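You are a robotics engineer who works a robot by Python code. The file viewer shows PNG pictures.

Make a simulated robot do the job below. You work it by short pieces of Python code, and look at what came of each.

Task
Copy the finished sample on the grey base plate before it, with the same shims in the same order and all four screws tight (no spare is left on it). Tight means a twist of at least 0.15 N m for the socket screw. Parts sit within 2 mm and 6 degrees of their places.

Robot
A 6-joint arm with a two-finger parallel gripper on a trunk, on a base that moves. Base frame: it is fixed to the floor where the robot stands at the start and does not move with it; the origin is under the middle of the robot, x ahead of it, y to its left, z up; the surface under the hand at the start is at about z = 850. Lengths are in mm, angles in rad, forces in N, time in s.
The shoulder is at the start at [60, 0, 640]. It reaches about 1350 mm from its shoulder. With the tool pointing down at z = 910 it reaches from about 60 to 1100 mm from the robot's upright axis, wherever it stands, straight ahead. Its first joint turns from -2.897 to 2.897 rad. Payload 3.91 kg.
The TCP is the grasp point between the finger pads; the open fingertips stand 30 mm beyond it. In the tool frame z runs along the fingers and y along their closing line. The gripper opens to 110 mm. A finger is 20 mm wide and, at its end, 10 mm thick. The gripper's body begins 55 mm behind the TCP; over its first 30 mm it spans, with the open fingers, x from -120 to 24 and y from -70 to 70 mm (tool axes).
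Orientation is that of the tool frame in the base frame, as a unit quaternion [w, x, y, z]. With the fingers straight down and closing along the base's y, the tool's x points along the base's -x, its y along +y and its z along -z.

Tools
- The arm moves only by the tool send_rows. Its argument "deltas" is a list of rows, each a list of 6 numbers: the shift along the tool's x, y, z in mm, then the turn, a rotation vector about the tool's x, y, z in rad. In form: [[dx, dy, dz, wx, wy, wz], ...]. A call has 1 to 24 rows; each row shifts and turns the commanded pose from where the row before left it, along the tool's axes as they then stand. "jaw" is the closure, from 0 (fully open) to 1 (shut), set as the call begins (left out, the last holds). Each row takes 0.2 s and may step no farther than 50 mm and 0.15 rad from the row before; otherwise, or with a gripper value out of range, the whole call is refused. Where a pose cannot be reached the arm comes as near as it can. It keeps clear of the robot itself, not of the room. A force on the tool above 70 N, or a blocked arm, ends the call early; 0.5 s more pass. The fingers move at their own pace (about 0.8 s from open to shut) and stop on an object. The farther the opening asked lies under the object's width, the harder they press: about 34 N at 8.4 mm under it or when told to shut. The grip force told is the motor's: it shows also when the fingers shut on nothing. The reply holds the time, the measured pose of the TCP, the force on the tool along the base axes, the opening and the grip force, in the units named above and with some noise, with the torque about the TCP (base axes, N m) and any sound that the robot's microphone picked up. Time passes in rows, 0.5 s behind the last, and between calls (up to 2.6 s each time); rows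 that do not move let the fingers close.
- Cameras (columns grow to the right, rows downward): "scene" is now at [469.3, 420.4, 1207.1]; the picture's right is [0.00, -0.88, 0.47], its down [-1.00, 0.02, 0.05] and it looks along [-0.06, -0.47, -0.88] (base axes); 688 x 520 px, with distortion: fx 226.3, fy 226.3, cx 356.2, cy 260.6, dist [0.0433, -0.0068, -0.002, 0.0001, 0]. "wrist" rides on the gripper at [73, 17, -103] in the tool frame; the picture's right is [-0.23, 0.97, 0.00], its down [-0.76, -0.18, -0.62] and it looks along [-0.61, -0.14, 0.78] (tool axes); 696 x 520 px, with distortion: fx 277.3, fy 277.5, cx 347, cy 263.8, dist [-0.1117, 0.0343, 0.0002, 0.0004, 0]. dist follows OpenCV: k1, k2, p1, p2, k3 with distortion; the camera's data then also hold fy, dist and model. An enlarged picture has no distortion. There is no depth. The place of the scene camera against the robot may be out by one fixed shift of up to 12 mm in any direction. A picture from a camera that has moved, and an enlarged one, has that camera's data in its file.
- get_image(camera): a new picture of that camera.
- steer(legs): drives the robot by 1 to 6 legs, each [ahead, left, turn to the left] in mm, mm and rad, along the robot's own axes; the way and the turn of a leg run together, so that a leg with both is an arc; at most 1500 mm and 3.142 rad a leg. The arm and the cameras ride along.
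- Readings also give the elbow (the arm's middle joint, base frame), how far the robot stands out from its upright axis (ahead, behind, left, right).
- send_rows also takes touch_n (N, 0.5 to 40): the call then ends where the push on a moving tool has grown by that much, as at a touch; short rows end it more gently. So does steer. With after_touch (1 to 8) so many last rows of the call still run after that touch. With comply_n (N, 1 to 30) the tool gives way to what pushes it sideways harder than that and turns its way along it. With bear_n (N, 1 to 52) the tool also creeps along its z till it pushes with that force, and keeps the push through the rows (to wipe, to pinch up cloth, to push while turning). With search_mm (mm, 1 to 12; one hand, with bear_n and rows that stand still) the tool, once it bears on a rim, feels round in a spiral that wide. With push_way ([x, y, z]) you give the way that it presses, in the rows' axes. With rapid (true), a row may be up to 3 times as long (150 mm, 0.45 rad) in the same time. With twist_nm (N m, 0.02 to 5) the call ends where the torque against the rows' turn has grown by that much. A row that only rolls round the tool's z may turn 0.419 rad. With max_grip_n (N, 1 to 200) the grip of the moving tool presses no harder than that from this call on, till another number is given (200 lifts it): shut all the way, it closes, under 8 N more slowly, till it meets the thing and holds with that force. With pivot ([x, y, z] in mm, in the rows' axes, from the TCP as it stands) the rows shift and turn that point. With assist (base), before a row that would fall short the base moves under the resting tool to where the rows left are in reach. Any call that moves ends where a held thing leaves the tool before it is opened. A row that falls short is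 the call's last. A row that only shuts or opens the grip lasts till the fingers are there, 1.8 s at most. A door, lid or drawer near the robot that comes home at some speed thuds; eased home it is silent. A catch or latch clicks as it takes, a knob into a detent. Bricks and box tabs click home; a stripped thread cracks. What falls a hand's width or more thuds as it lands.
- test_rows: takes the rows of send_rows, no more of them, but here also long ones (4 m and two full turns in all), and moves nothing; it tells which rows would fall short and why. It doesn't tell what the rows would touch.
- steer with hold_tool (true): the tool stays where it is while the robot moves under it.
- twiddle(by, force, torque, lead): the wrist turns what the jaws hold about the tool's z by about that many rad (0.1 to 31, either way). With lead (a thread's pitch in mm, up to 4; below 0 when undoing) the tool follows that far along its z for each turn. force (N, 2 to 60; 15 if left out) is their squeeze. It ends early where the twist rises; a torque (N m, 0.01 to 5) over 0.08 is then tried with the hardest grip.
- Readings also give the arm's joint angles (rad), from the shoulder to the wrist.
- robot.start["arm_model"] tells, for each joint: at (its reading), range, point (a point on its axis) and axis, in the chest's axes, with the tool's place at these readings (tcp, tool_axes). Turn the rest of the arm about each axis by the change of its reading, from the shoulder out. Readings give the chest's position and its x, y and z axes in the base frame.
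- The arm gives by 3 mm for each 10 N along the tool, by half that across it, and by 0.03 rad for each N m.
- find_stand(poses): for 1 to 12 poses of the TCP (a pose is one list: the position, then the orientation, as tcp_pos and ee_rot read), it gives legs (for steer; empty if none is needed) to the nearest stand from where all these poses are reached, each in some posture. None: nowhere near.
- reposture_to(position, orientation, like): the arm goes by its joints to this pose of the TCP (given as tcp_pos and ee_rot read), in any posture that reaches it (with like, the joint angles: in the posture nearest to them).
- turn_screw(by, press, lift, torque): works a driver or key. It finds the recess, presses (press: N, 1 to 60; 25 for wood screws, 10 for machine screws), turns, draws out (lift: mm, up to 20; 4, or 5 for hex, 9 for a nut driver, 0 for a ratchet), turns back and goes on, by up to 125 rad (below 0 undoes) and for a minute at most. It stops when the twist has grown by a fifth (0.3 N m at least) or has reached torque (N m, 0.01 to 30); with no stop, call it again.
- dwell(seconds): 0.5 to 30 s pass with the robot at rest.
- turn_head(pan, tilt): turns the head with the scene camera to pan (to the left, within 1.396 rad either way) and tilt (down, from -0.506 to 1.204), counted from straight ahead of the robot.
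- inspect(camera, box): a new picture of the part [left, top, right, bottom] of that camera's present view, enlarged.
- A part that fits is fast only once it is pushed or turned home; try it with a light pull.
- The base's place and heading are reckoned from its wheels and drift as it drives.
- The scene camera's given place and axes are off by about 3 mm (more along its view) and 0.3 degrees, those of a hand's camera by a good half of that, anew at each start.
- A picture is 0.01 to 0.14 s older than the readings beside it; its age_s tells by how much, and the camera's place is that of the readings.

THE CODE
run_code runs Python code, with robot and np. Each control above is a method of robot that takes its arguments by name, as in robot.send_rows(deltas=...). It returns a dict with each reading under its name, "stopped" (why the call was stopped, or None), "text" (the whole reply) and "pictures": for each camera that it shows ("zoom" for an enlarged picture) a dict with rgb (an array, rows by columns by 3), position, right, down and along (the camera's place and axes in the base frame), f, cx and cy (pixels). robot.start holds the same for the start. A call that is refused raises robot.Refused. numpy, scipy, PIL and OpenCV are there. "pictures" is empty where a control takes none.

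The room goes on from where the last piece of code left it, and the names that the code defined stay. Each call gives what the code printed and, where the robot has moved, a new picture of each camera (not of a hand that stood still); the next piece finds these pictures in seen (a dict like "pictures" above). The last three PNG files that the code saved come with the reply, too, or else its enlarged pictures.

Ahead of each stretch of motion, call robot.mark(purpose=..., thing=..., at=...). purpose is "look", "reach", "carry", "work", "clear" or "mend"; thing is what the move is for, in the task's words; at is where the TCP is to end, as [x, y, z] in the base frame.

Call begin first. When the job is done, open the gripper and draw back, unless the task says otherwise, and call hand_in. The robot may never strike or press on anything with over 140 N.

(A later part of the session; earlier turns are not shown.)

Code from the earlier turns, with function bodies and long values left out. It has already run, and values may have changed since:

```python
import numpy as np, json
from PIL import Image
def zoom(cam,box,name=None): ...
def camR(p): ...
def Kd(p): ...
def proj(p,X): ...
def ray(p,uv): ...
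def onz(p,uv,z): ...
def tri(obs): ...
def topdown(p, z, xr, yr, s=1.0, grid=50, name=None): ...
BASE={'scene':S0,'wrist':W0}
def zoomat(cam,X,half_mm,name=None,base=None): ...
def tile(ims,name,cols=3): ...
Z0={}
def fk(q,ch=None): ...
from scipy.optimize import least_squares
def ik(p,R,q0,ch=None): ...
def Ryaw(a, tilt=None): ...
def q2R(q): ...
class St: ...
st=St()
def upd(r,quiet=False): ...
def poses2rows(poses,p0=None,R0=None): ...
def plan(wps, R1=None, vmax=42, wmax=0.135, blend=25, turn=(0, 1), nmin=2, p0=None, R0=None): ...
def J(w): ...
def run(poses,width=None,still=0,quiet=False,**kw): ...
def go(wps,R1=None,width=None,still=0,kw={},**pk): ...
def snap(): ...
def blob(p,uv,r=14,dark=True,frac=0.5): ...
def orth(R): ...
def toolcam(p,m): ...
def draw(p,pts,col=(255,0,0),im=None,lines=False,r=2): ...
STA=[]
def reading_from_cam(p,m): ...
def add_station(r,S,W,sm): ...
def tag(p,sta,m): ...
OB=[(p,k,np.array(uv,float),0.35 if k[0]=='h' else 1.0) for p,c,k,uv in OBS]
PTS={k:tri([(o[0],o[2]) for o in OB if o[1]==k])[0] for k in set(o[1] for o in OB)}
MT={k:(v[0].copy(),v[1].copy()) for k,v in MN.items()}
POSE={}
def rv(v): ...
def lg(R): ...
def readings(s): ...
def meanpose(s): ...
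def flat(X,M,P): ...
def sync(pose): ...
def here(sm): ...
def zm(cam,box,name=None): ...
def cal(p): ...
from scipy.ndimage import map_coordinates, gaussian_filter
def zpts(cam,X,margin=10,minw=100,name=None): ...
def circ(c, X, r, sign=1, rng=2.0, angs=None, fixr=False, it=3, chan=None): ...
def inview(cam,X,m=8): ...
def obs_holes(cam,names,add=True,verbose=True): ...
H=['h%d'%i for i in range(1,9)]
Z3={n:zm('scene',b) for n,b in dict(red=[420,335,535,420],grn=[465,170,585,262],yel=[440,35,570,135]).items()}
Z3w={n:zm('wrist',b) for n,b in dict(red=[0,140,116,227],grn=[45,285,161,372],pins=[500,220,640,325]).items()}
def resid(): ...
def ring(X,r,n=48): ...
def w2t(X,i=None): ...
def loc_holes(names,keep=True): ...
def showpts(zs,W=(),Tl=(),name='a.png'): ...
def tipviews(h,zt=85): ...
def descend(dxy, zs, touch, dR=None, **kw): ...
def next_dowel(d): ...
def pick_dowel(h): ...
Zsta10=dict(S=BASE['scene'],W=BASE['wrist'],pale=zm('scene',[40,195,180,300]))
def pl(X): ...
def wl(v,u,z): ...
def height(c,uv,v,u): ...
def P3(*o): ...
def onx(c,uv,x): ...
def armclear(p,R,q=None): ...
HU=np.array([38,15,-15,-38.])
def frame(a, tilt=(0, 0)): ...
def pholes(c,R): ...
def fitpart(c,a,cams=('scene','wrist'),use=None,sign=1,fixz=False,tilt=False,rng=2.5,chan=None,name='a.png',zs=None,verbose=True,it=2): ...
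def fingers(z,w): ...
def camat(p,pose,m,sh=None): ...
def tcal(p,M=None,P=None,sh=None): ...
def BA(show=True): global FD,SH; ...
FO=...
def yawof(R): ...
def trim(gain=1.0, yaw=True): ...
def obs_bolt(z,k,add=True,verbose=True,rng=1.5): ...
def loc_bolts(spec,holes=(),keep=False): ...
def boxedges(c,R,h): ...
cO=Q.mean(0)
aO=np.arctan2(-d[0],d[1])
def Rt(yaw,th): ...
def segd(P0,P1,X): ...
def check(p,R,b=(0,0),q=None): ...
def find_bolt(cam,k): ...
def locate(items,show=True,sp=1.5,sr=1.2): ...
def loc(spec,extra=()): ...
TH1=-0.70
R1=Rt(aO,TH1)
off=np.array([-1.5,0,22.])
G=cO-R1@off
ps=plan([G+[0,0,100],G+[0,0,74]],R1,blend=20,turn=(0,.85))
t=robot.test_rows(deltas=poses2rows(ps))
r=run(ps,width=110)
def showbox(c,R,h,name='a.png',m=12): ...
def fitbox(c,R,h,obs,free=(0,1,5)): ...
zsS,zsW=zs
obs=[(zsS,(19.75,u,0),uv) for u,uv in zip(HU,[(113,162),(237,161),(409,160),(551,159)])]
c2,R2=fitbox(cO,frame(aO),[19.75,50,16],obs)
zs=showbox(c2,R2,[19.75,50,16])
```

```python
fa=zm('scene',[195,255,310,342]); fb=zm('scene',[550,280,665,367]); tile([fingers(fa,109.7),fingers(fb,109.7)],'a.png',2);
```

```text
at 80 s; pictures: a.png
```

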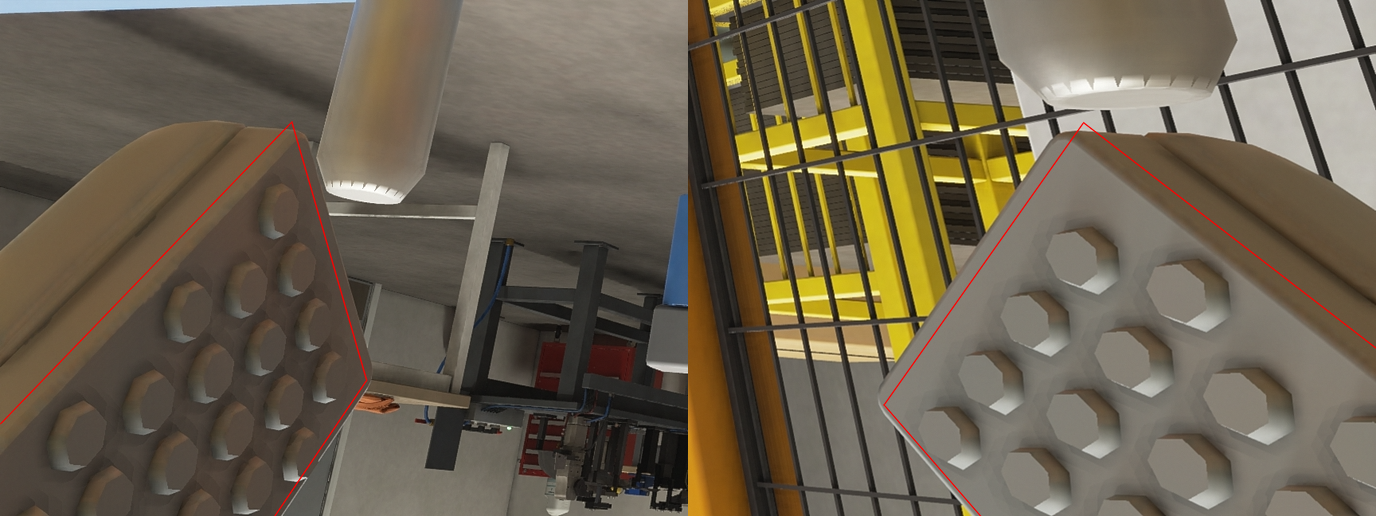

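```python
import inspect as _i
FO+=[(fa,(-10,1,109.7),(301,130),4),(fa,(10,1,109.7),(372,380),4),(fb,(-10,-1,109.7),(378,130),5),(fb,(10,-1,109.7),(188,402),5)]
for cam,k in [('wrist','fl'),('wrist','bl'),('wrist','fr'),('scene','bl')]:
    z,X,r_,e=find_bolt(cam,k); OB.append((z,k,proj(cal(z),X)[0],.6))
def bolt_prior(X,M,P):
    return np.r_[(X['fr']-(X['br']+X['fl']-X['bl']))/.1,(X['br'][2]-X['bl'][2])/.1]
def wide(X,M,P): return [0]
EXTRA=[flat,bolt_prior]
_mp=meanpose
def meanpose(s):
    P=_mp(s)
    if s.get('fix') is not None: return P[0]+s['fix'][:3],rv(s['fix'][3:]/1000)@P[1]
    return P
STA[17]['fix']=np.array([1.3,-.3,0,0,0,-2.])
BA(); resid(); STA[17]['fix']=None
PC=np.mean([PTS[h] for h in H],0); U=PTS['h1']-PTS['h8']; U[2]=0; U/=np.linalg.norm(U); V=np.array([U[1],-U[0],0]); YAW=np.arctan2(-U[0],U[1]); RD=Ryaw(YAW); ZP=PC[2]
print(PC,YAW,[pl(PTS[k]) for k in('fl','bl','fr','br')],POSE[17][0]-st.cp,lg(POSE[17][1]@st.cR.T)*1000)
c2,R2=fitbox(np.r_[cO[:2],ZP+16],frame(aO),[19.75,50,16],obs); zs=showbox(c2,R2,[19.75,49.5,16])
```

```text
cost 41.190235999350264 n 458 finger, shift [ 0.98 -0.22 -0.01 -1.95  0.39  3.75] [0.07 0.09 0.27 0.06 0.07 0.11]
w [-2.72 -1.23 -0.72 -0.93  1.06  3.06] +- [0.19 0.11 0.32 0.53 1.04 0.83]
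s0 [-1.24 -1.22 -0.89 -5.14  1.16 -0.47] +- [0.2  0.16 0.36 0.58 1.21 0.88]
s1 [-1.63 -1.89  1.07 -4.59  0.27  2.62] +- [0.12 0.11 0.32 0.55 0.92 0.83]
sta 0 [ 0.05 -0.15  0.02 -0.2   0.01  0.05]
sta 1 [ 0.18  0.11 -0.26 -0.14 -0.29  0.16]
sta 2 [-0.02  0.16 -0.03 -0.39 -0.06  0.07]
sta 3 [-0.25  0.81 -0.11  0.09 -0.05 -0.02]
sta 4 [-0.37 -0.22  0.14  0.54  0.17 -0.39]
sta 6 [-0.39 -0.02 -0.32 -0.71  0.14 -0.17]
sta 8 [-0.13 -0.17 -0.21  0.87  0.1   0.13]
sta 10 [-0.46  0.42  0.13 -0.48  0.09  0.09]
sta 11 [-0.   -0.   -0.   -0.01  0.04 -0.01]
sta 12 [ 0.9  -0.36  0.31 -0.09 -0.26  0.02]
sta 15 [ 0.94 -0.28  0.62 -0.18 -0.51 -0.2 ]
sta 17 [-0.01 -0.1  -0.21  0.03  0.2   0.6 ]
{(0, 's0'): (18, 0.28, 1.1), (0, 'w'): (18, 0.41, 1.55), (1, 'w'): (18, 0.31, 1.02), (1, 's0'): (10, 0.21, 0.39), (2, 'w'): (5, 0.16, 0.27), (2, 's0'): (6, 0.11, 0.24), (3, 'w'): (6, 0.19, 0.26), (3, 's0'): (2, 0.07, 0.1), (3, 's1'): (14, 0.37, 0.62), (4, 'w'): (5, 0.11, 0.13), (4, 's1'): (5, 0.1, 0.15), (6, 'w'): (6, 0.23, 0.33), (6, 's1'): (6, 0.16, 0.26), (8, 'w'): (5, 0.09, 0.17), (8, 's1'): (5, 0.11, 0.18), (10, 'w'): (5, 0.11, 0.19), (10, 's1'): (3, 0.07, 0.11), (11, 's1'): (4, 0.16, 0.26), (11, 'w'): (4, 0.15, 0.2), (12, 'w'): (2, 0.15, 0.18), (12, 's1'): (1, 0.36, 0.36), (15, 's1'): (3, 0.1, 0.17), (15, 'w'): (1, 0.36, 0.36), (17, 'w'): (3, 0.14, 0.19), (17, 's1'): (1, 0.09, 0.09)}
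[[-0.8, -0.6], [-0.6, 0.1], [-0.5, 0.0], [0.4, 0.6], [-0.6, -0.3], [0.2, -0.4], [-1.3, 0.5], [-1.6, -1.1], [-1.3, -0.4], [-2.0, 2.0], [-1.2, -0.7], [-1.7, -2.1], [-1.0, -6.1], [-1.0, 0.2], [-0.1, 0.5], [-1.3, 0.3], [-0.6, 0.8], [0.8, 0.0], [-0.4, 1.5]]
[280.11  98.47 875.51] 0.13166926127420753 [array([-39.96, 145.95,   9.45]), array([ 60.  , 145.92,   9.54]), array([ -40.06, -145.85,    9.43]), array([  59.93, -145.89,    9.51])] [ 0.97 -0.29 -0.08] [ 1.7   3.35 -6.22]
fit [ 0.15 -0.68 -9.63] res [-0.65  0.06 -0.16  0.22  0.7   0.06  0.03  0.1 ]
at 80 s; pictures: a.png
```

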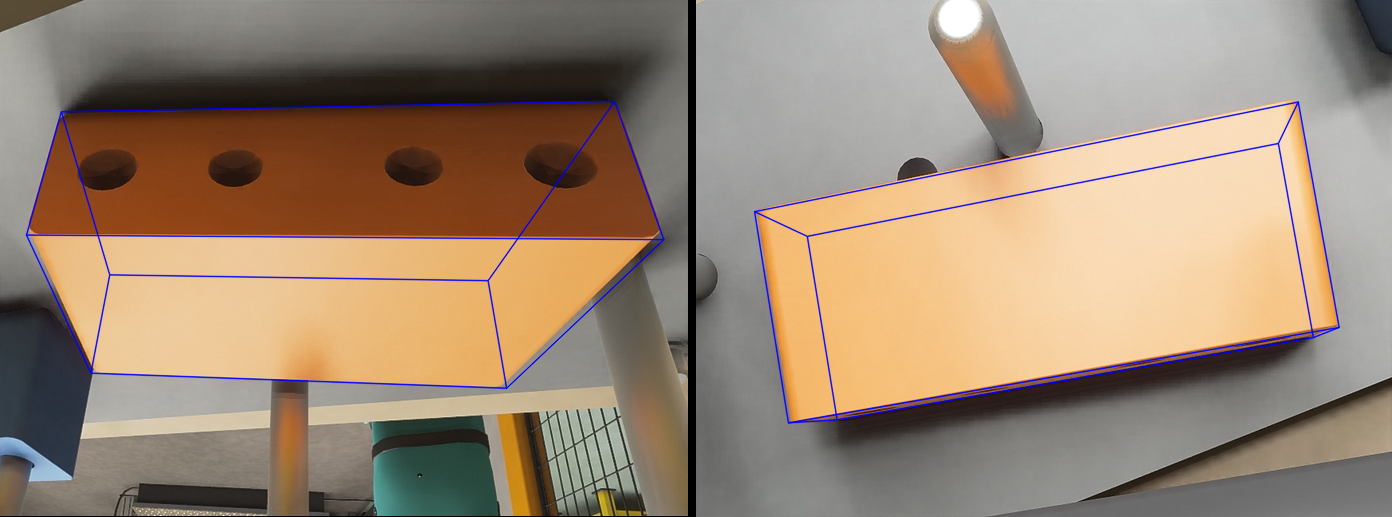

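```python
aO2=np.arctan2(-R2[0,1],R2[1,1]); trim(1.0); R1=Rt(aO2,TH1); G=c2-R1@off
r=run(plan([G+[0,0,50],G+[0,0,38]],R1,vmax=15,turn=(0,.6)),quiet=True)
r=run([(G+[0,0,d],R1) for d in(33,28,23,18,13,8,4,1.5,0)],touch_n=5)
if not r['stopped']:
    r=run([],width=0,still=2)
here('s1'); zs=showbox(c2,R2,[19.75,49.5,16])
```

```text
t 84.1 p [330.8  55.3 908.8] err [ 0.04  1.02 -0.5 ] rerr(mrad) [1.57 2.95 5.81] F [-0.6, 0.1, -0.3] T [0.03, 0.01, -0.02] w 109.7 g 0.2 stop None
    ["joints allow a turn about the tool's z of: [2.269, -2.967]"]
t 85.0 p [330.3  55.3 908.8] err [-0.46  1.02 -0.5 ] rerr(mrad) [1.48 1.07 5.78] F [-0.2, 1.7, 1.5] T [-0.15, 0.13, -0.02] w 100.0 g 34.5 stop None
    ['mean force: [0.25, 0.51, 0.31]', "joints allow a turn about the tool's z of: [2.269, -2.967]"]
station 18 [329.82  53.96 908.91] off cmd [-0.94 -0.32 -0.39] [1.35 1.76 4.19]
at 85 s; pictures: scene, wrist, a.png
```

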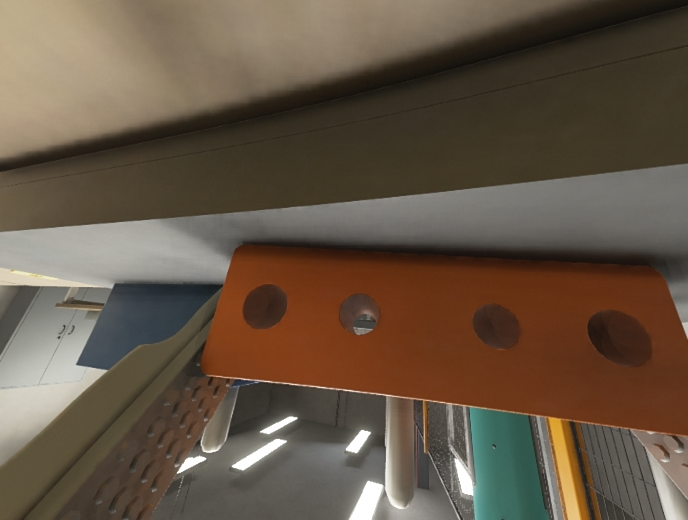

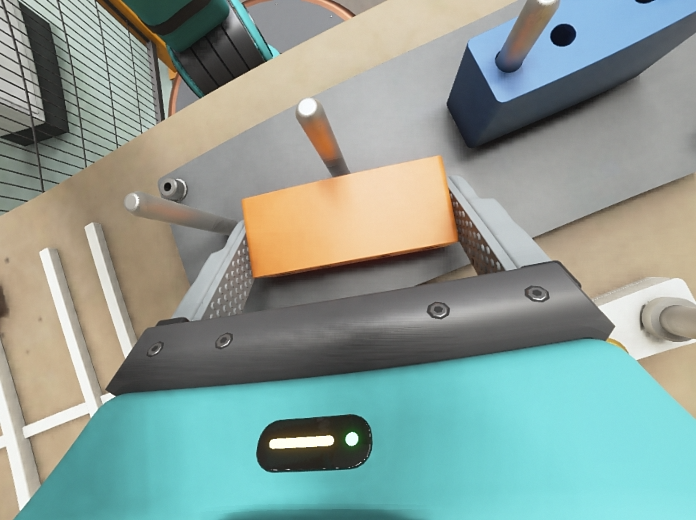

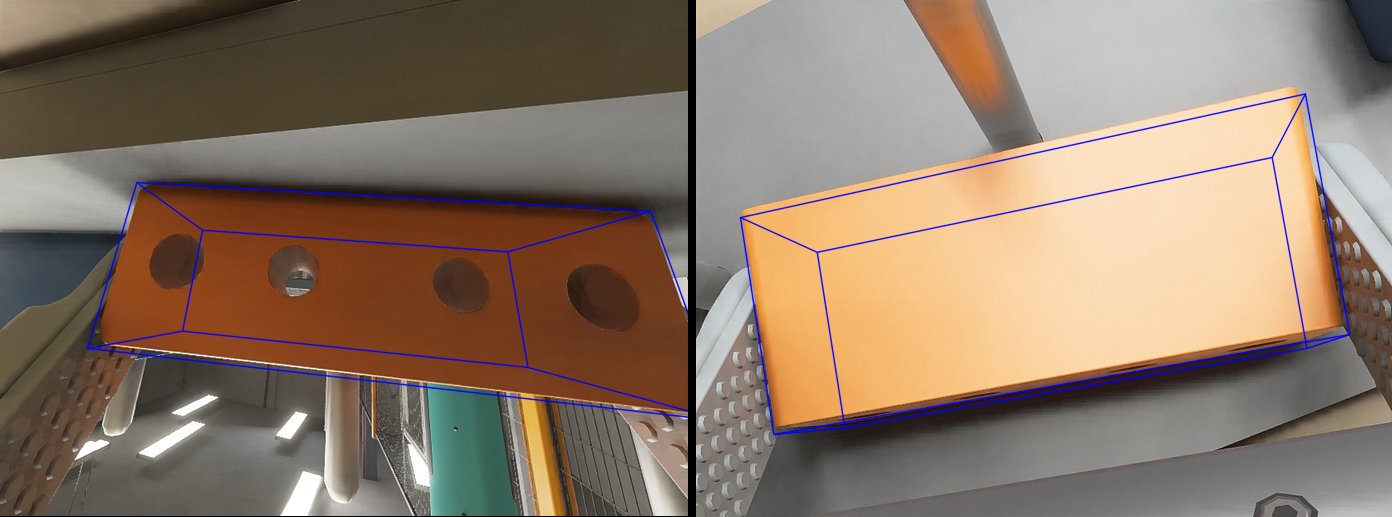

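```python
TH2=TH1+np.pi/2; R2t=Rt(YAW,TH2); c0=st.cp+st.cR@off
ps=plan([c0+V*8+[0,0,40],wl(36,-56,992),wl(0,-80,990),wl(0,-80,979)],R2t,p0=c0,vmax=20,wmax=.12,blend=[20,22,8],turn=(.08,.85))
ps=[(p-R@off,R) for p,R in ps]; print(len(ps)); t=robot.test_rows(deltas=poses2rows(ps)); print(t['text'])
if 'every row is in reach' in t['text']:
    robot.mark(purpose='mend',thing='orange block',at=(wl(0,-80,895.3)-R2t@off).tolist())
    r=run(ps); print(r['stands out'],r['joint angles'])
    here('s1')
```

```text
20
every row is in reach
t 89.3 p [271.3  16.  991.8] err [-1.67 -0.83 -0.23] rerr(mrad) [1.14 1.86 7.97] F [0.1, 0.0, -2.9] T [0.0, 0.05, 0.02] w 100.0 g 34.6 stop None
    ["joints allow a turn about the tool's z of: [2.443, -3.491]"]
[439.0, 339.0, 305.0, 305.0] [-0.473, -0.684, 0.0, 2.346, -0.408, 0.681, 0.545]
station 19 [271.09  15.61 992.15] off cmd [-1.88 -1.22  0.12] [1.93 1.99 7.85]
at 89 s; pictures: scene, wrist
```

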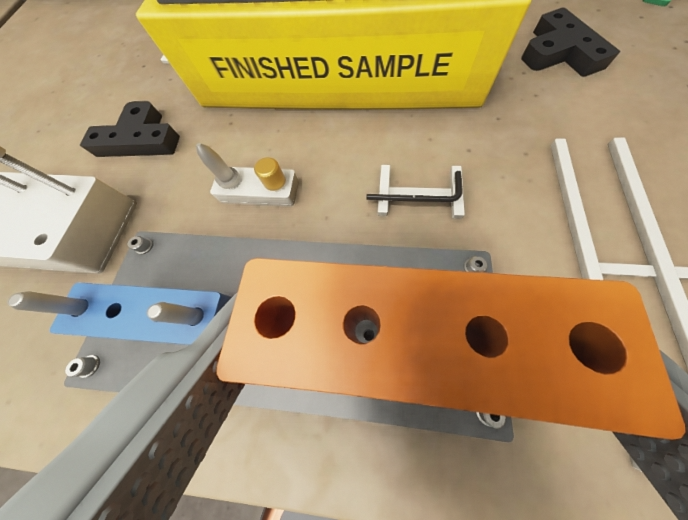

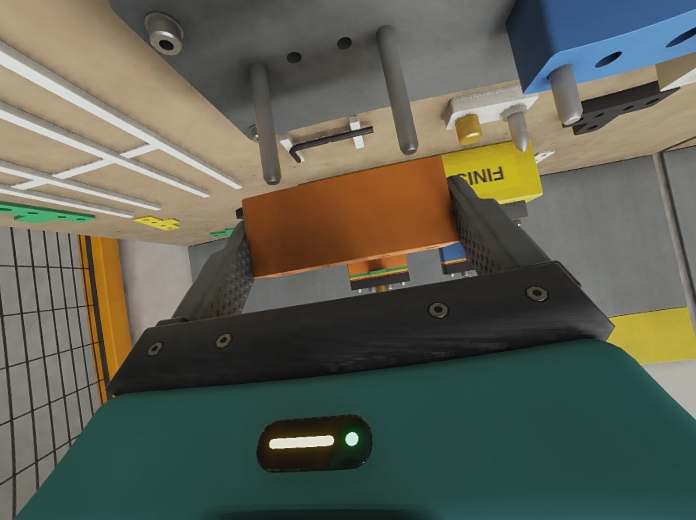

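```python
n0=len(OB); obs_holes('wrist',['h6','h7']); ex=[(p,PTS[k],uv,s) for p,k,uv,s in OB[n0:]]; del OB[n0:]
loc([('scene','fl'),('scene','bl'),('wrist','fr')],ex)
P=POSE[st.i]; cc=P[0]+P[1]@off
c,a,R=fitpart(cc+[0,0,19.75],YAW,cams=('scene',),tilt=True,rng=3,name=None,it=3); print(pl(c),(a-YAW)*1000)
zs=showbox(c-R[:,2]*19.75,R,[16,49.75,19.75])
Z19=dict(samp=zm('wrist',[335,220,485,320],'b.png'),brk2=zm('scene',[510,0,630,90]),brk1=zm('scene',[70,85,190,175]),pins=zm('scene',[185,130,310,222]),S=BASE['scene'],W=BASE['wrist'])
```

```text
wrist h6 [-0.29 -0.07  0.  ] r 4.36 e 0.01
wrist h7 [-0.27 -0.06  0.  ] r 4.36 e 0.02
   scene fl [-0.8   0.05] 2.97 0.01 
   scene bl [-0.76  0.01] 2.86 0.08 
   wrist fr [-0.18 -0.16] 2.93 0.05 
located [271.36  15.74 992.05] vs readings [ 0.27  0.12 -0.09 -0.17 -0.85 -1.65] off cmd [-1.61 -1.1   0.03] [1.75 1.13 6.19] n 5 rms 0.41
   s1 0 [ 0.01 -0.  ] r 5.44 e 0.02 
   s1 1 [-0.01  0.01] r 4.77 e 0.04 
   s1 2 [ 0.01 -0.01] r 4.71 e 0.02 
   s1 3 [-0.  0.] r 5.41 e 0.02 
part [288.96  18.17 998.26] yaw 0.1333 tilt [ 0.38 -0.  ] n 4 rms 0.12
[ -1.77 -80.77 122.75] 1.6366605581608074
at 89 s; pictures: a.png, b.png
```

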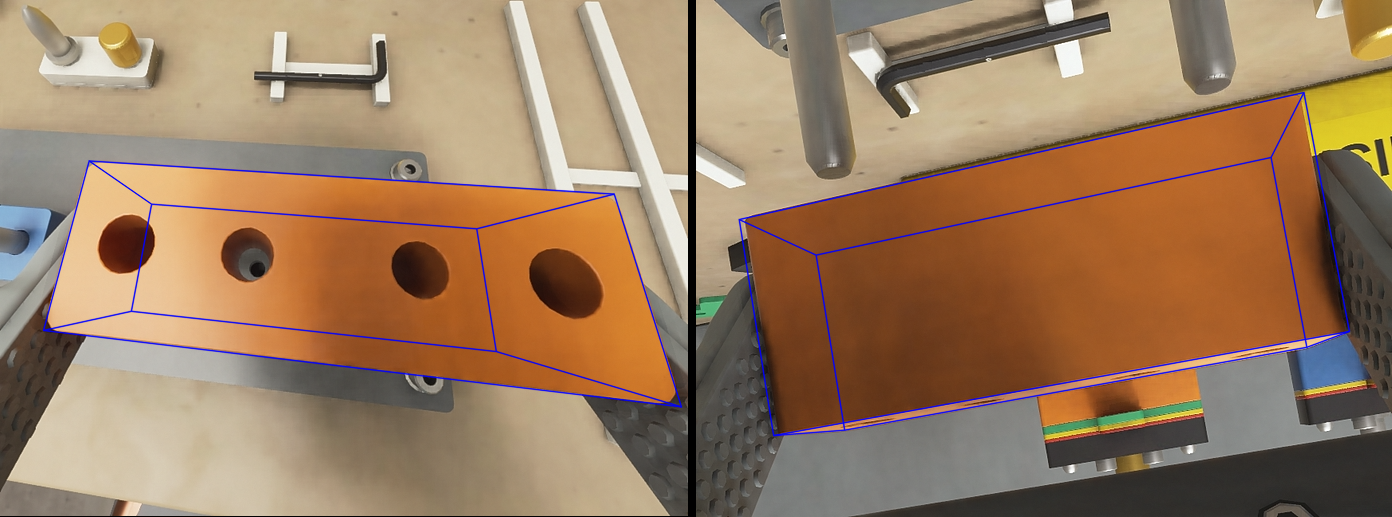

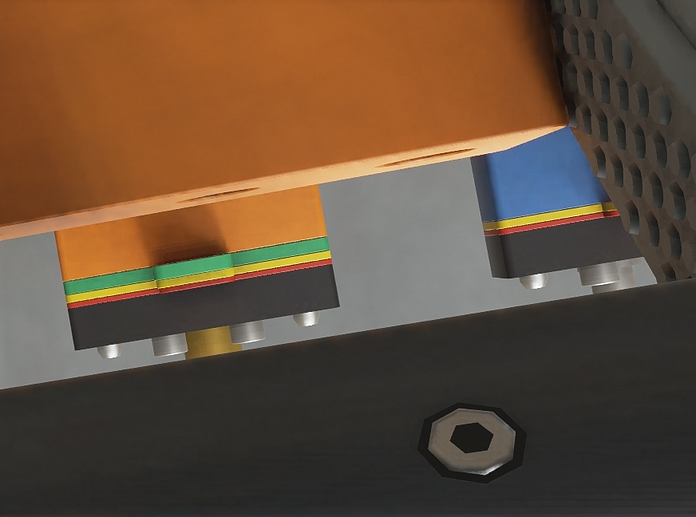

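```python
r=descend((V*1.65+U*0.95)[:2],[2]+list(np.arange(5,76,5))+[79,82,84,86],9)
here('s1')
```

```text
t 93.5 p [273.2  18.4 910.7] err [-1.28  0.41  4.67] rerr(mrad) [ 1.31 -0.8   8.04] F [0.3, 1.2, 0.4] T [-0.16, -0.01, 0.05] w 100.0 g 34.2 stop None
    ["joints allow a turn about the tool's z of: [2.269, -3.665]"]
station 20 [273.01  16.78 909.6 ] off cmd [-1.47 -1.21  3.58] [ 1.59 -0.26  8.07]
at 94 s; pictures: scene, wrist
```

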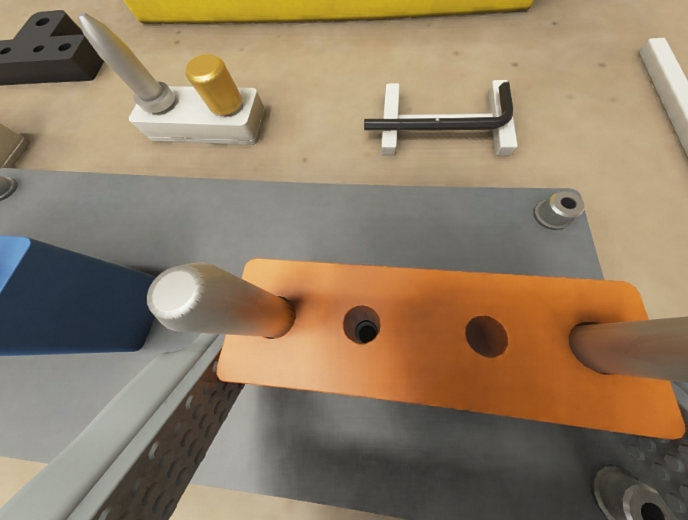

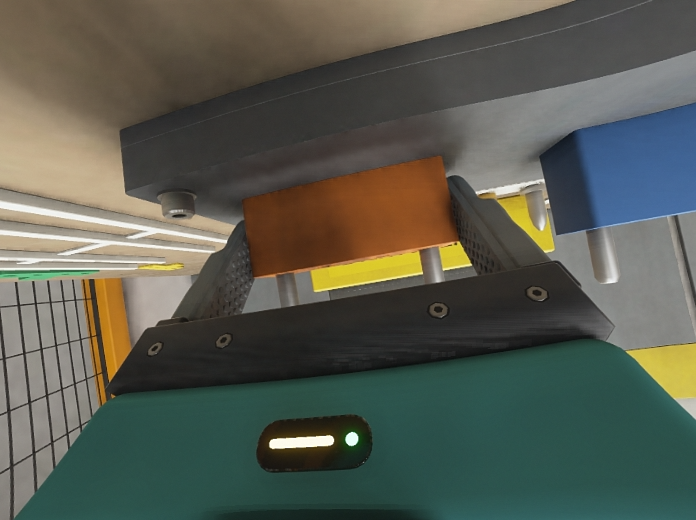

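```python
def chk(name,zs,c,a,**k):
    print(name); return fitpart(c,a,zs=zs,rng=3,verbose=False,it=3,**k)
for z in Z0.values(): tag(z,0,'s0')
def guess(z,uv0,uv3,zt):
    A,B=onz(cal(z),[uv0,uv3],zt); d=A-B; return (A+B)/2,np.arctan2(-d[0],d[1])
cg,ag=guess(Z3w['grn'],(226,160),(487,333),855); print(cg,ag)
PART={}
PART['grn']=chk('grn',[Z3['grn'],Z3w['grn']],cg,ag,sign=0,name='a.png',chan=(0,1,0))
tile([Z3['yel']['rgb'],Z3['red']['rgb'],Zsta10['pale']['rgb']],'b.png',3);
tile([Z19['brk1']['rgb'],Z19['brk2']['rgb'],Z19['pins']['rgb']],'c.png',3);
```

```text
[ 485.21 -379.92  855.  ] 1.8080292995585099
Traceback (most recent call last):
  File "code59", line 9, in <module>
    PART['grn']=chk('grn',[Z3['grn'],Z3w['grn']],cg,ag,sign=0,name='a.png',chan=(0,1,0))
                ~~~^^^^^^^^^^^^^^^^^^^^^^^^^^^^^^^^^^^^^^^^^^^^^^^^^^^^^^^^^^^^^^^^^^^^^
TypeError: chk() got multiple values for argument 'name'
at 94 s; pictures: none, as the robot has not moved
```

```python
def chk(label,zs,c,a,**k):
    print(label); return fitpart(c,a,zs=zs,rng=3,verbose=False,it=3,**k)
PART['grn']=chk('grn',[Z3['grn'],Z3w['grn']],cg,ag,sign=0,name='a.png',chan=(0,1,0))
tile([Z3['yel']['rgb'],Z3['red']['rgb'],Zsta10['pale']['rgb']],'b.png',3);
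tile([Z19['brk1']['rgb'],Z19['brk2']['rgb'],Z19['pins']['rgb']],'c.png',3);
```

```text
grn
part [ 486.02 -380.9   854.6 ] yaw 1.8066 tilt [-0. -0.] n 8 rms 0.52
at 94 s; pictures: a.png
```

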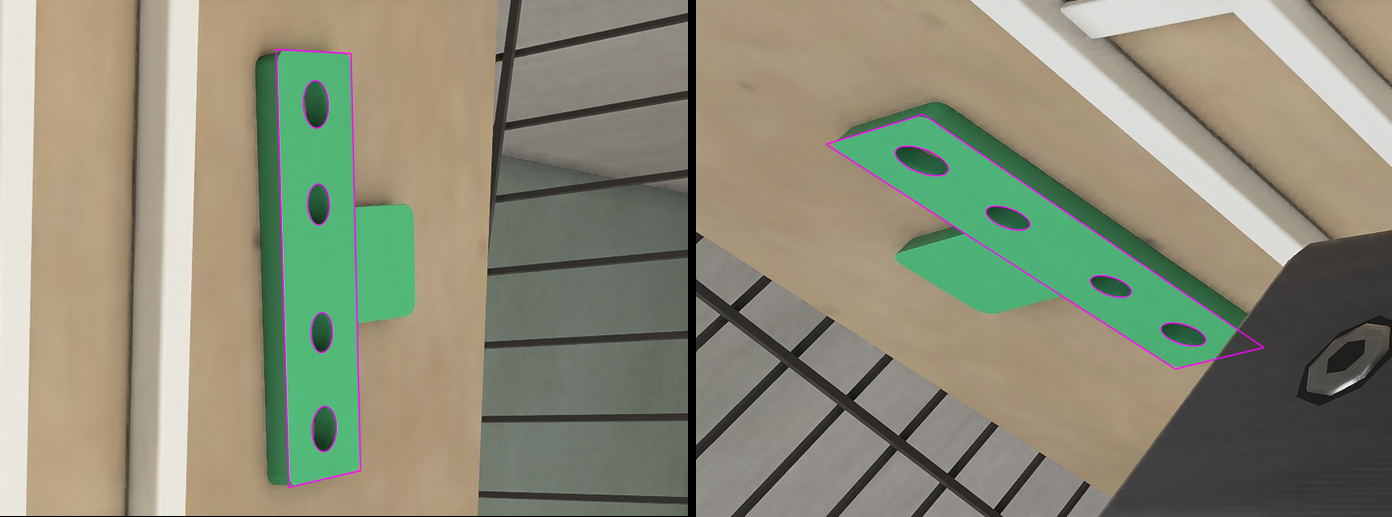

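```python
st.cp=st.cp+[-1.0,-0.5,0]; st.cR=rv([0,0,.004])@st.cR
robot.mark(purpose='clear',thing='orange block',at=(st.cp+[0,0,90]).tolist())
run([],width=110,still=1,quiet=True)
c,a,_=PART['grn']; T=np.r_[c[:2],897]; Rg=Ryaw(a)
ps=plan([st.cp+[0,0,105],T+[0,0,75],T],Rg,blend=[30,50],turn=(.13,.85))
print(len(ps),robot.test_rows(deltas=poses2rows(ps))['text'])
robot.mark(purpose='reach',thing='green shim',at=[c[0],c[1],880])
r=run(ps); here('s1')
c,a,R=fitpart(c,a,sign=0,chan=(0,1,0),rng=3.5,it=3); PART['grn']=(c,a,R); print(w2t(c),(a-yawof(POSE[st.i][1]))*1000)
```

```text
21 every row is in reach
t 100.7 p [ 488.9 -378.9  897.4] err [2.88 2.   0.4 ] rerr(mrad) [3.71 4.71 2.39] F [0.2, 0.4, -0.1] T [0.03, 0.01, 0.0] w 109.9 g 0.2 stop None
    ["joints allow a turn about the tool's z of: [5.236, -0.698]"]
station 21 [ 489.99 -379.49  896.93] off cmd [ 3.97  1.41 -0.07] [2.75 5.   2.19]
   s1 0 [0.01 0.02] r 5.40 e 0.02 
   s1 1 [0.03 0.01] r 4.70 e 0.02 
   s1 2 [0.04 0.  ] r 4.69 e 0.02 
   s1 3 [0.05 0.03] r 5.38 e 0.03 
   w 0 [-0.05 -0.01] r 5.48 e 0.02 
   w 1 [-0.04 -0.01] r 4.76 e 0.02 
   w 2 [-0.03 -0.02] r 4.74 e 0.02 
   w 3 [-0.01 -0.04] r 5.42 e 0.02 
part [ 486.46 -379.78  854.51] yaw 1.8113 tilt [-0.  0.] n 8 rms 0.41
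[-0.4   3.32 42.44] 2.5031155920738346
at 101 s; pictures: scene, wrist, a.png
```

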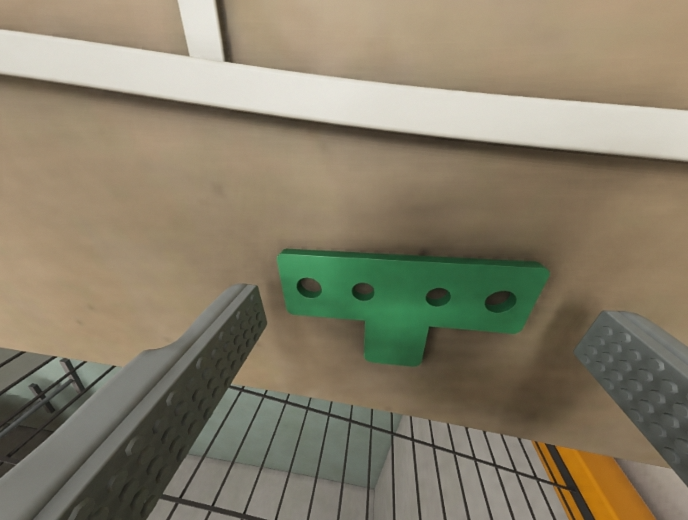

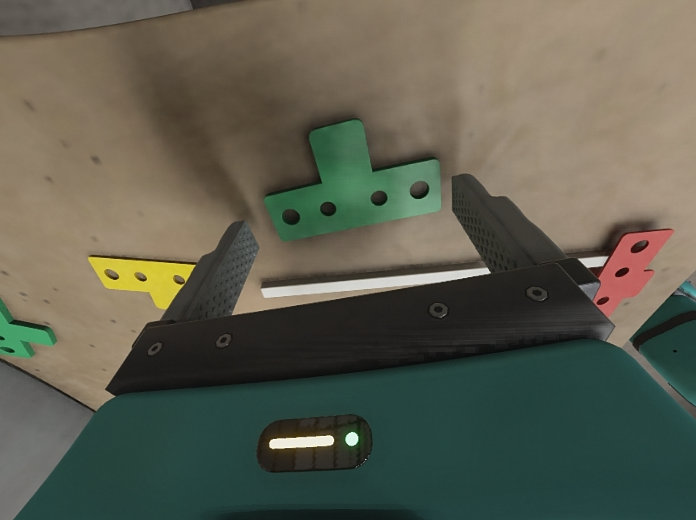

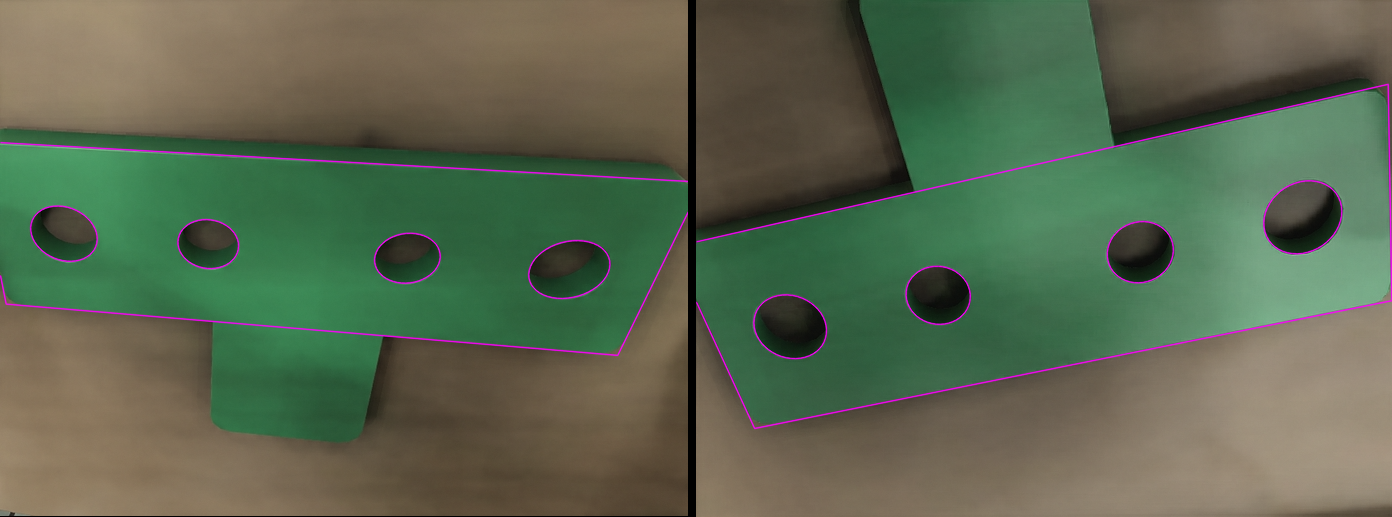

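```python
Z21=dict(yel=zm('wrist',[80,235,200,325]),red=zm('wrist',[575,220,695,325]))
def trim(gain=1.0,tiltgain=0.0):
    P=POSE[st.i]; st.cp=st.cp+gain*(P[0]-st.cp); e=lg(P[1]@st.cR.T); st.cR=rv([tiltgain*e[0],tiltgain*e[1],gain*e[2]])@st.cR
def touch_down(T,R,ztab,touch=2.5):
    # come onto T sideways first, then down in short rows until the fingertips meet the surface
    z0=st.cp[2]; zs=[z0-1.5,z0-4]; 
    while zs[-1]>ztab+30+6: zs.append(zs[-1]-4)
    while zs[-1]>ztab+30-3: zs.append(zs[-1]-1.2)
    p0=st.cp.copy(); ps=[(np.r_[p0[:2]+(T[:2]-p0[:2])*min(1,(k+1)/2),z],R) for k,z in enumerate(zs)]
    r=run(ps,touch_n=touch)
    if r['stopped']: st.cp=np.r_[T[:2],st.p[2]]
    return r
trim(1.0,.5); Rg=Ryaw(a); T=c-R[:,0]*3
r=touch_down(T,Rg,849.5)
here('s1'); c2,a2,_=fitpart(c,a,sign=0,chan=(0,1,0),verbose=False); print(w2t(c2))
```

```text
t 103.6 p [ 485.9 -383.2  880.6] err [-1.27 -0.51  5.27] rerr(mrad) [ 2.81  0.34 -2.3 ] F [-0.7, 0.4, 1.5] T [0.04, -0.1, 0.0] w 109.8 g 0.1 stop stopped in row 12: the force on the tool changed by as much as was asked; the commanded pose now lies on the row's line, as far along as the tool got
    ["joints allow a turn about the tool's z of: [5.236, -0.698]", "stopped in row 12: the force on the tool changed by as much as was asked; the commanded pose now lies on the row's line, as far along as the tool got"]
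station 22 [ 485.67 -383.01  880.66] off cmd [-1.5  -0.32  0.06] [ 2.49  1.77 -2.74]
part [ 486.46 -380.18  854.81] yaw 1.8111 tilt [-0. -0.] n 8 rms 0.48
[-2.49 -1.46 25.86]
at 104 s; pictures: scene, wrist, a.png
```

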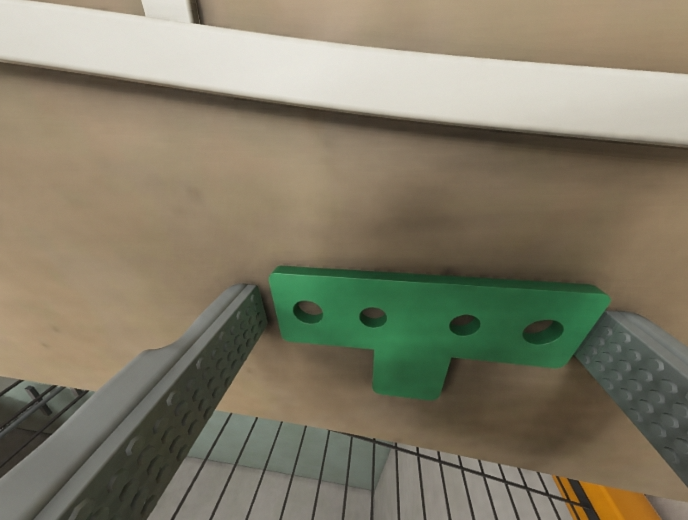

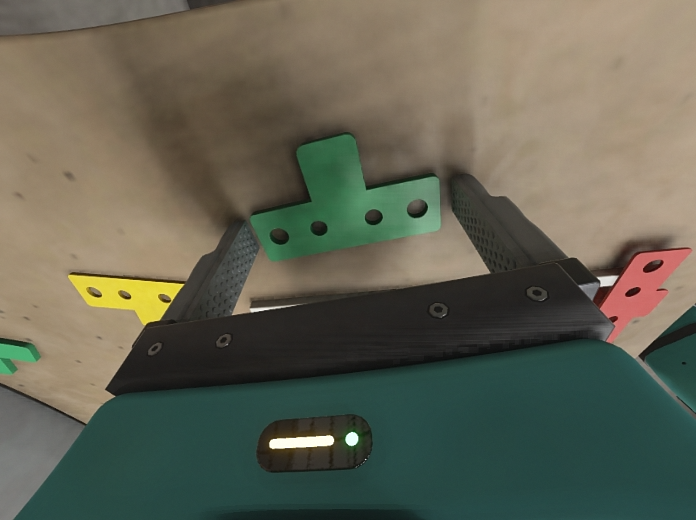

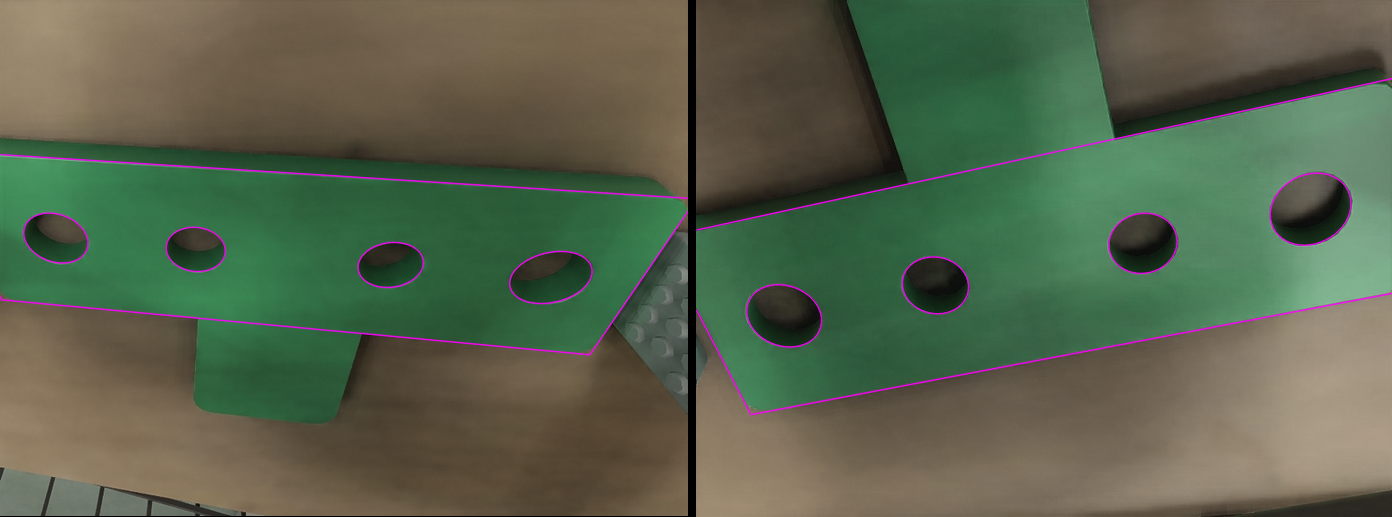

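```python
r=run([],width=0,still=2)
assert 96<r['width']<103
RS=Ryaw(YAW); T=wl(-2.5,-80,986)
robot.mark(purpose='carry',thing='green shim',at=wl(-2.5,-80,946).tolist())
r=go([st.cp+[0,0,45],wl(40,-220,990),T+[0,0,8],T],RS,blend=[22,60,8],turn=(.08,.85),vmax=32)
here('s1')
def hover_fit(ztool,xoff,col,u0,spec,**k):
    loc(spec); P=POSE[st.i]; cc=P[0]+P[1]@np.array([xoff[0],xoff[1],ztool])
    c,a,R=fitpart(cc,YAW,tilt=True,chan=col,sign=0,verbose=False,**k); o=pl(c)
    print('offset V,U',o[:2]-[0,u0],'top z',c[2],'yaw',(a-YAW)*1000,'tool',w2t(c)); return c,a,R
c,a,R=hover_fit(25.8,(-2.5,0),(0,1,0),-80,[('scene','br'),('wrist','fr'),('scene','bl'),('wrist','fl'),('wrist','bl')])
```

```text
t 104.6 p [ 485.4 -381.5  880. ] err [-1.77  1.19 -0.6 ] rerr(mrad) [-2.81 -0.34 -2.3 ] F [-0.1, 1.0, 1.0] T [-0.1, -0.03, 0.02] w 98.9 g 34.5 stop None
    ['mean force: [0.1, -0.02, 1.72]', "joints allow a turn about the tool's z of: [5.236, -0.698]"]
t 109.5 p [283.1  18.5 984.7] err [-5.03 -0.34 -1.3 ] rerr(mrad) [0.  0.  2.4] F [1.1, 0.0, -1.5] T [0.01, -0.05, 0.01] w 98.9 g 33.7 stop None
    ["joints allow a turn about the tool's z of: [2.793, -3.142]"]
station 23 [284.5   18.28 984.28] off cmd [-3.63 -0.56 -1.72] [1.18 0.13 1.08]
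   scene br [-0.34  0.47] 2.89 0.05 
   wrist fr [-0.26  0.17] 2.98 0.02 
   wrist bl [-0.63  0.8 ] 2.82 0.09 
located [284.83  18.07 984.14] vs readings [ 0.33 -0.21 -0.14 -1.09 -1.01 -1.79] off cmd [-3.3  -0.77 -1.86] [ 0.09 -0.89 -0.7 ] n 3 rms 0.45
part [287.28  18.59 958.29] yaw 0.1307 tilt [-0.72 -0.  ] n 8 rms 0.16
offset V,U [-3.38 -0.13] top z 958.2942358576339 yaw -0.9809237502453605 tool [-2.47  0.2  25.84]
at 109 s; pictures: scene, wrist, a.png
```

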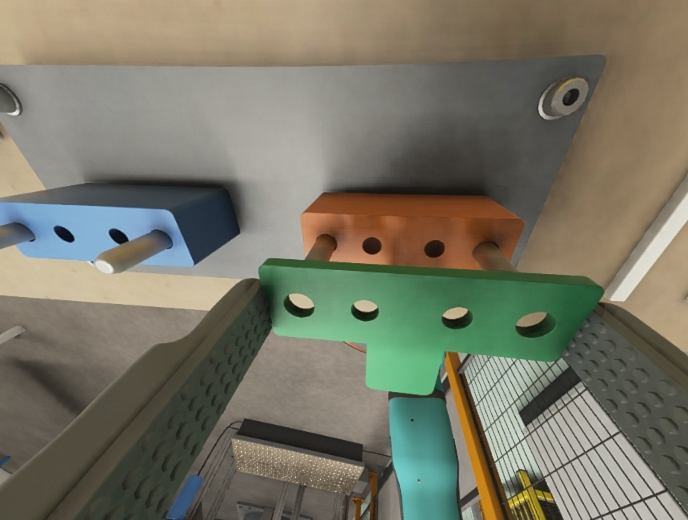

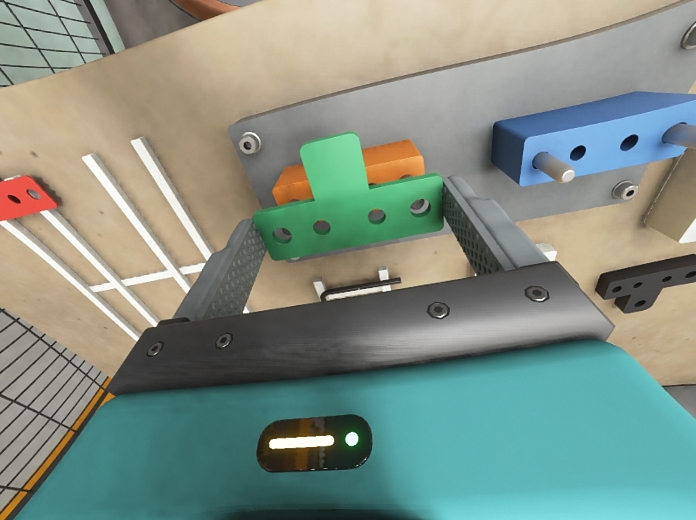

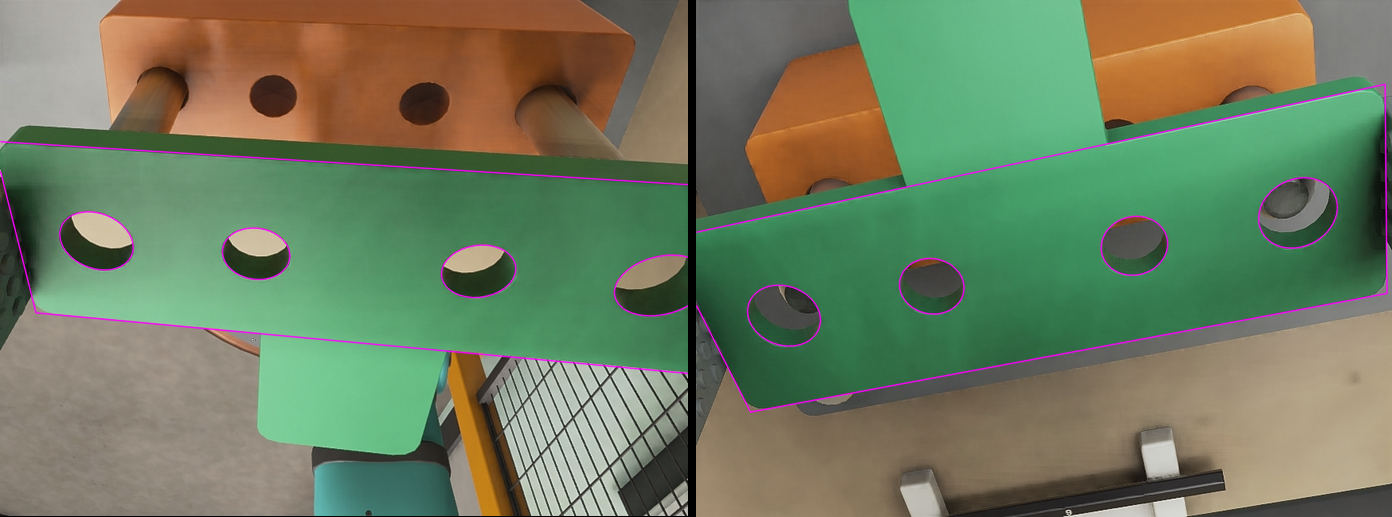

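```python
def slide(c,u0,drop,touch=6,gain=.9,over=3.5,dyaw=0):
    o=pl(c)[:2]-[0,u0]; d=-(V*o[0]+U*o[1])[:2]*gain
    zs=[.5,2.5]+list(np.arange(6,drop-5,4.5))+list(np.arange(drop-4,drop+over+.1,1.5))
    return descend(d,zs,touch,dR=rv([0,0,dyaw]))
r=slide(c,-80,c[2]-(ZP+39.5+5))
here('s1'); print(POSE[st.i][0][2]-25.84-ZP)
```

```text
t 113.2 p [287.3  18.6 944.7] err [-3.83 -0.76  0.48] rerr(mrad) [-0.13  2.    2.4 ] F [-0.1, -0.4, -0.6] T [0.06, 0.01, -0.03] w 98.9 g 34.0 stop stopped in row 15: the force on the tool changed by as much as was asked; the commanded pose now lies on the row's line, as far along as the tool got
    ["joints allow a turn about the tool's z of: [2.793, -3.142]", "stopped in row 15: the force on the tool changed by as much as was asked; the commanded pose now lies on the row's line, as far along as the tool got"]
station 24 [288.28  17.78 945.44] off cmd [-2.86 -1.57  0.74] [0.61 1.56 1.17]
44.08760796942249
at 113 s; pictures: scene, wrist
```

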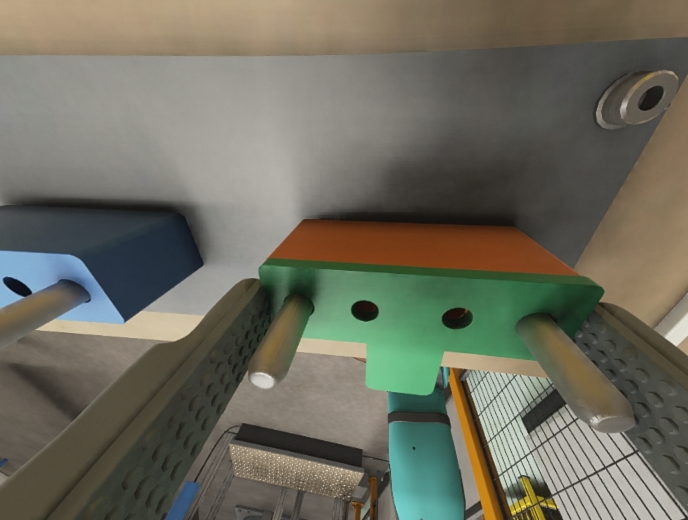

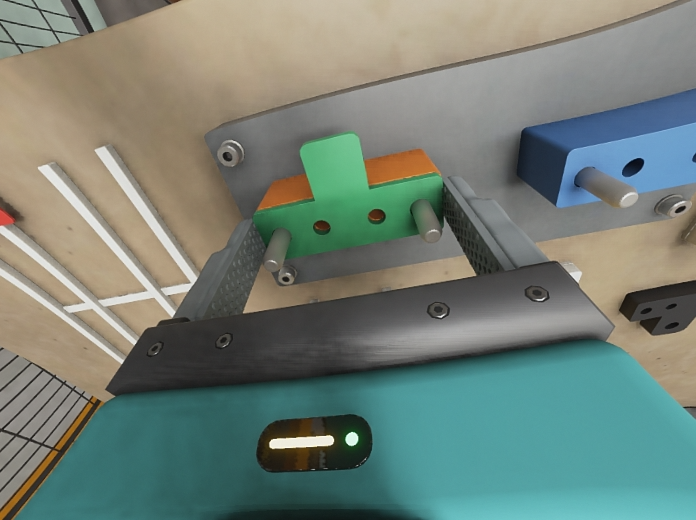

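```python
S3=STA[3]['cams'][1][1]; W21=STA[21]['cams'][0][1]
print(onz(cal(S3),[(511,57),(500,119)],853),onz(cal(W21),[(111,274),(140,276),(180,279)],853))
cy,ay=guess(S3,(511,57),(500,119),853); print(cy,ay)
PART['yel']=chk('yel',[Z3['yel'],Z21['yel']],cy,ay,sign=0,name='b.png',chan=(1,1,-1))
def release(thing,w=110,up=45):
    robot.mark(purpose='clear',thing=thing,at=(st.cp+[0,0,up]).tolist()); run([],width=w,still=1,quiet=True)
c,a,_=PART['yel']
if abs(c[0]-625)<12 and abs(c[1]+300)<15 and abs(a+1.65)<.1:
    st.cp=st.cp+[-1.5,-.5,.5]
    release('green shim'); T=np.r_[c[:2],895]; Rg=Ryaw(a)
    robot.mark(purpose='reach',thing='yellow shim',at=[c[0],c[1],880])
    r=go([st.cp+[0,0,52],T+[0,0,70],T],Rg,blend=[20,50],turn=(.1,.85)); here('s1')
    c,a,R=fitpart(c,a,sign=0,chan=(1,1,-1),rng=3.5,it=3,verbose=False); PART['yel']=(c,a,R); print(w2t(c),(a-yawof(POSE[st.i][1]))*1000)
```

```text
[[ 665.28 -323.25  853.  ]
 [ 591.4  -317.64  853.  ]] [[ 666.9  -322.53  853.  ]
 [ 643.87 -320.91  853.  ]
 [ 612.77 -318.49  853.  ]]
[ 628.34 -320.44  853.  ] -1.6465230697016746
yel
part [ 628.57 -319.3   853.33] yaw -1.6555 tilt [-0. -0.] n 7 rms 1.00
at 113 s; pictures: b.png
```

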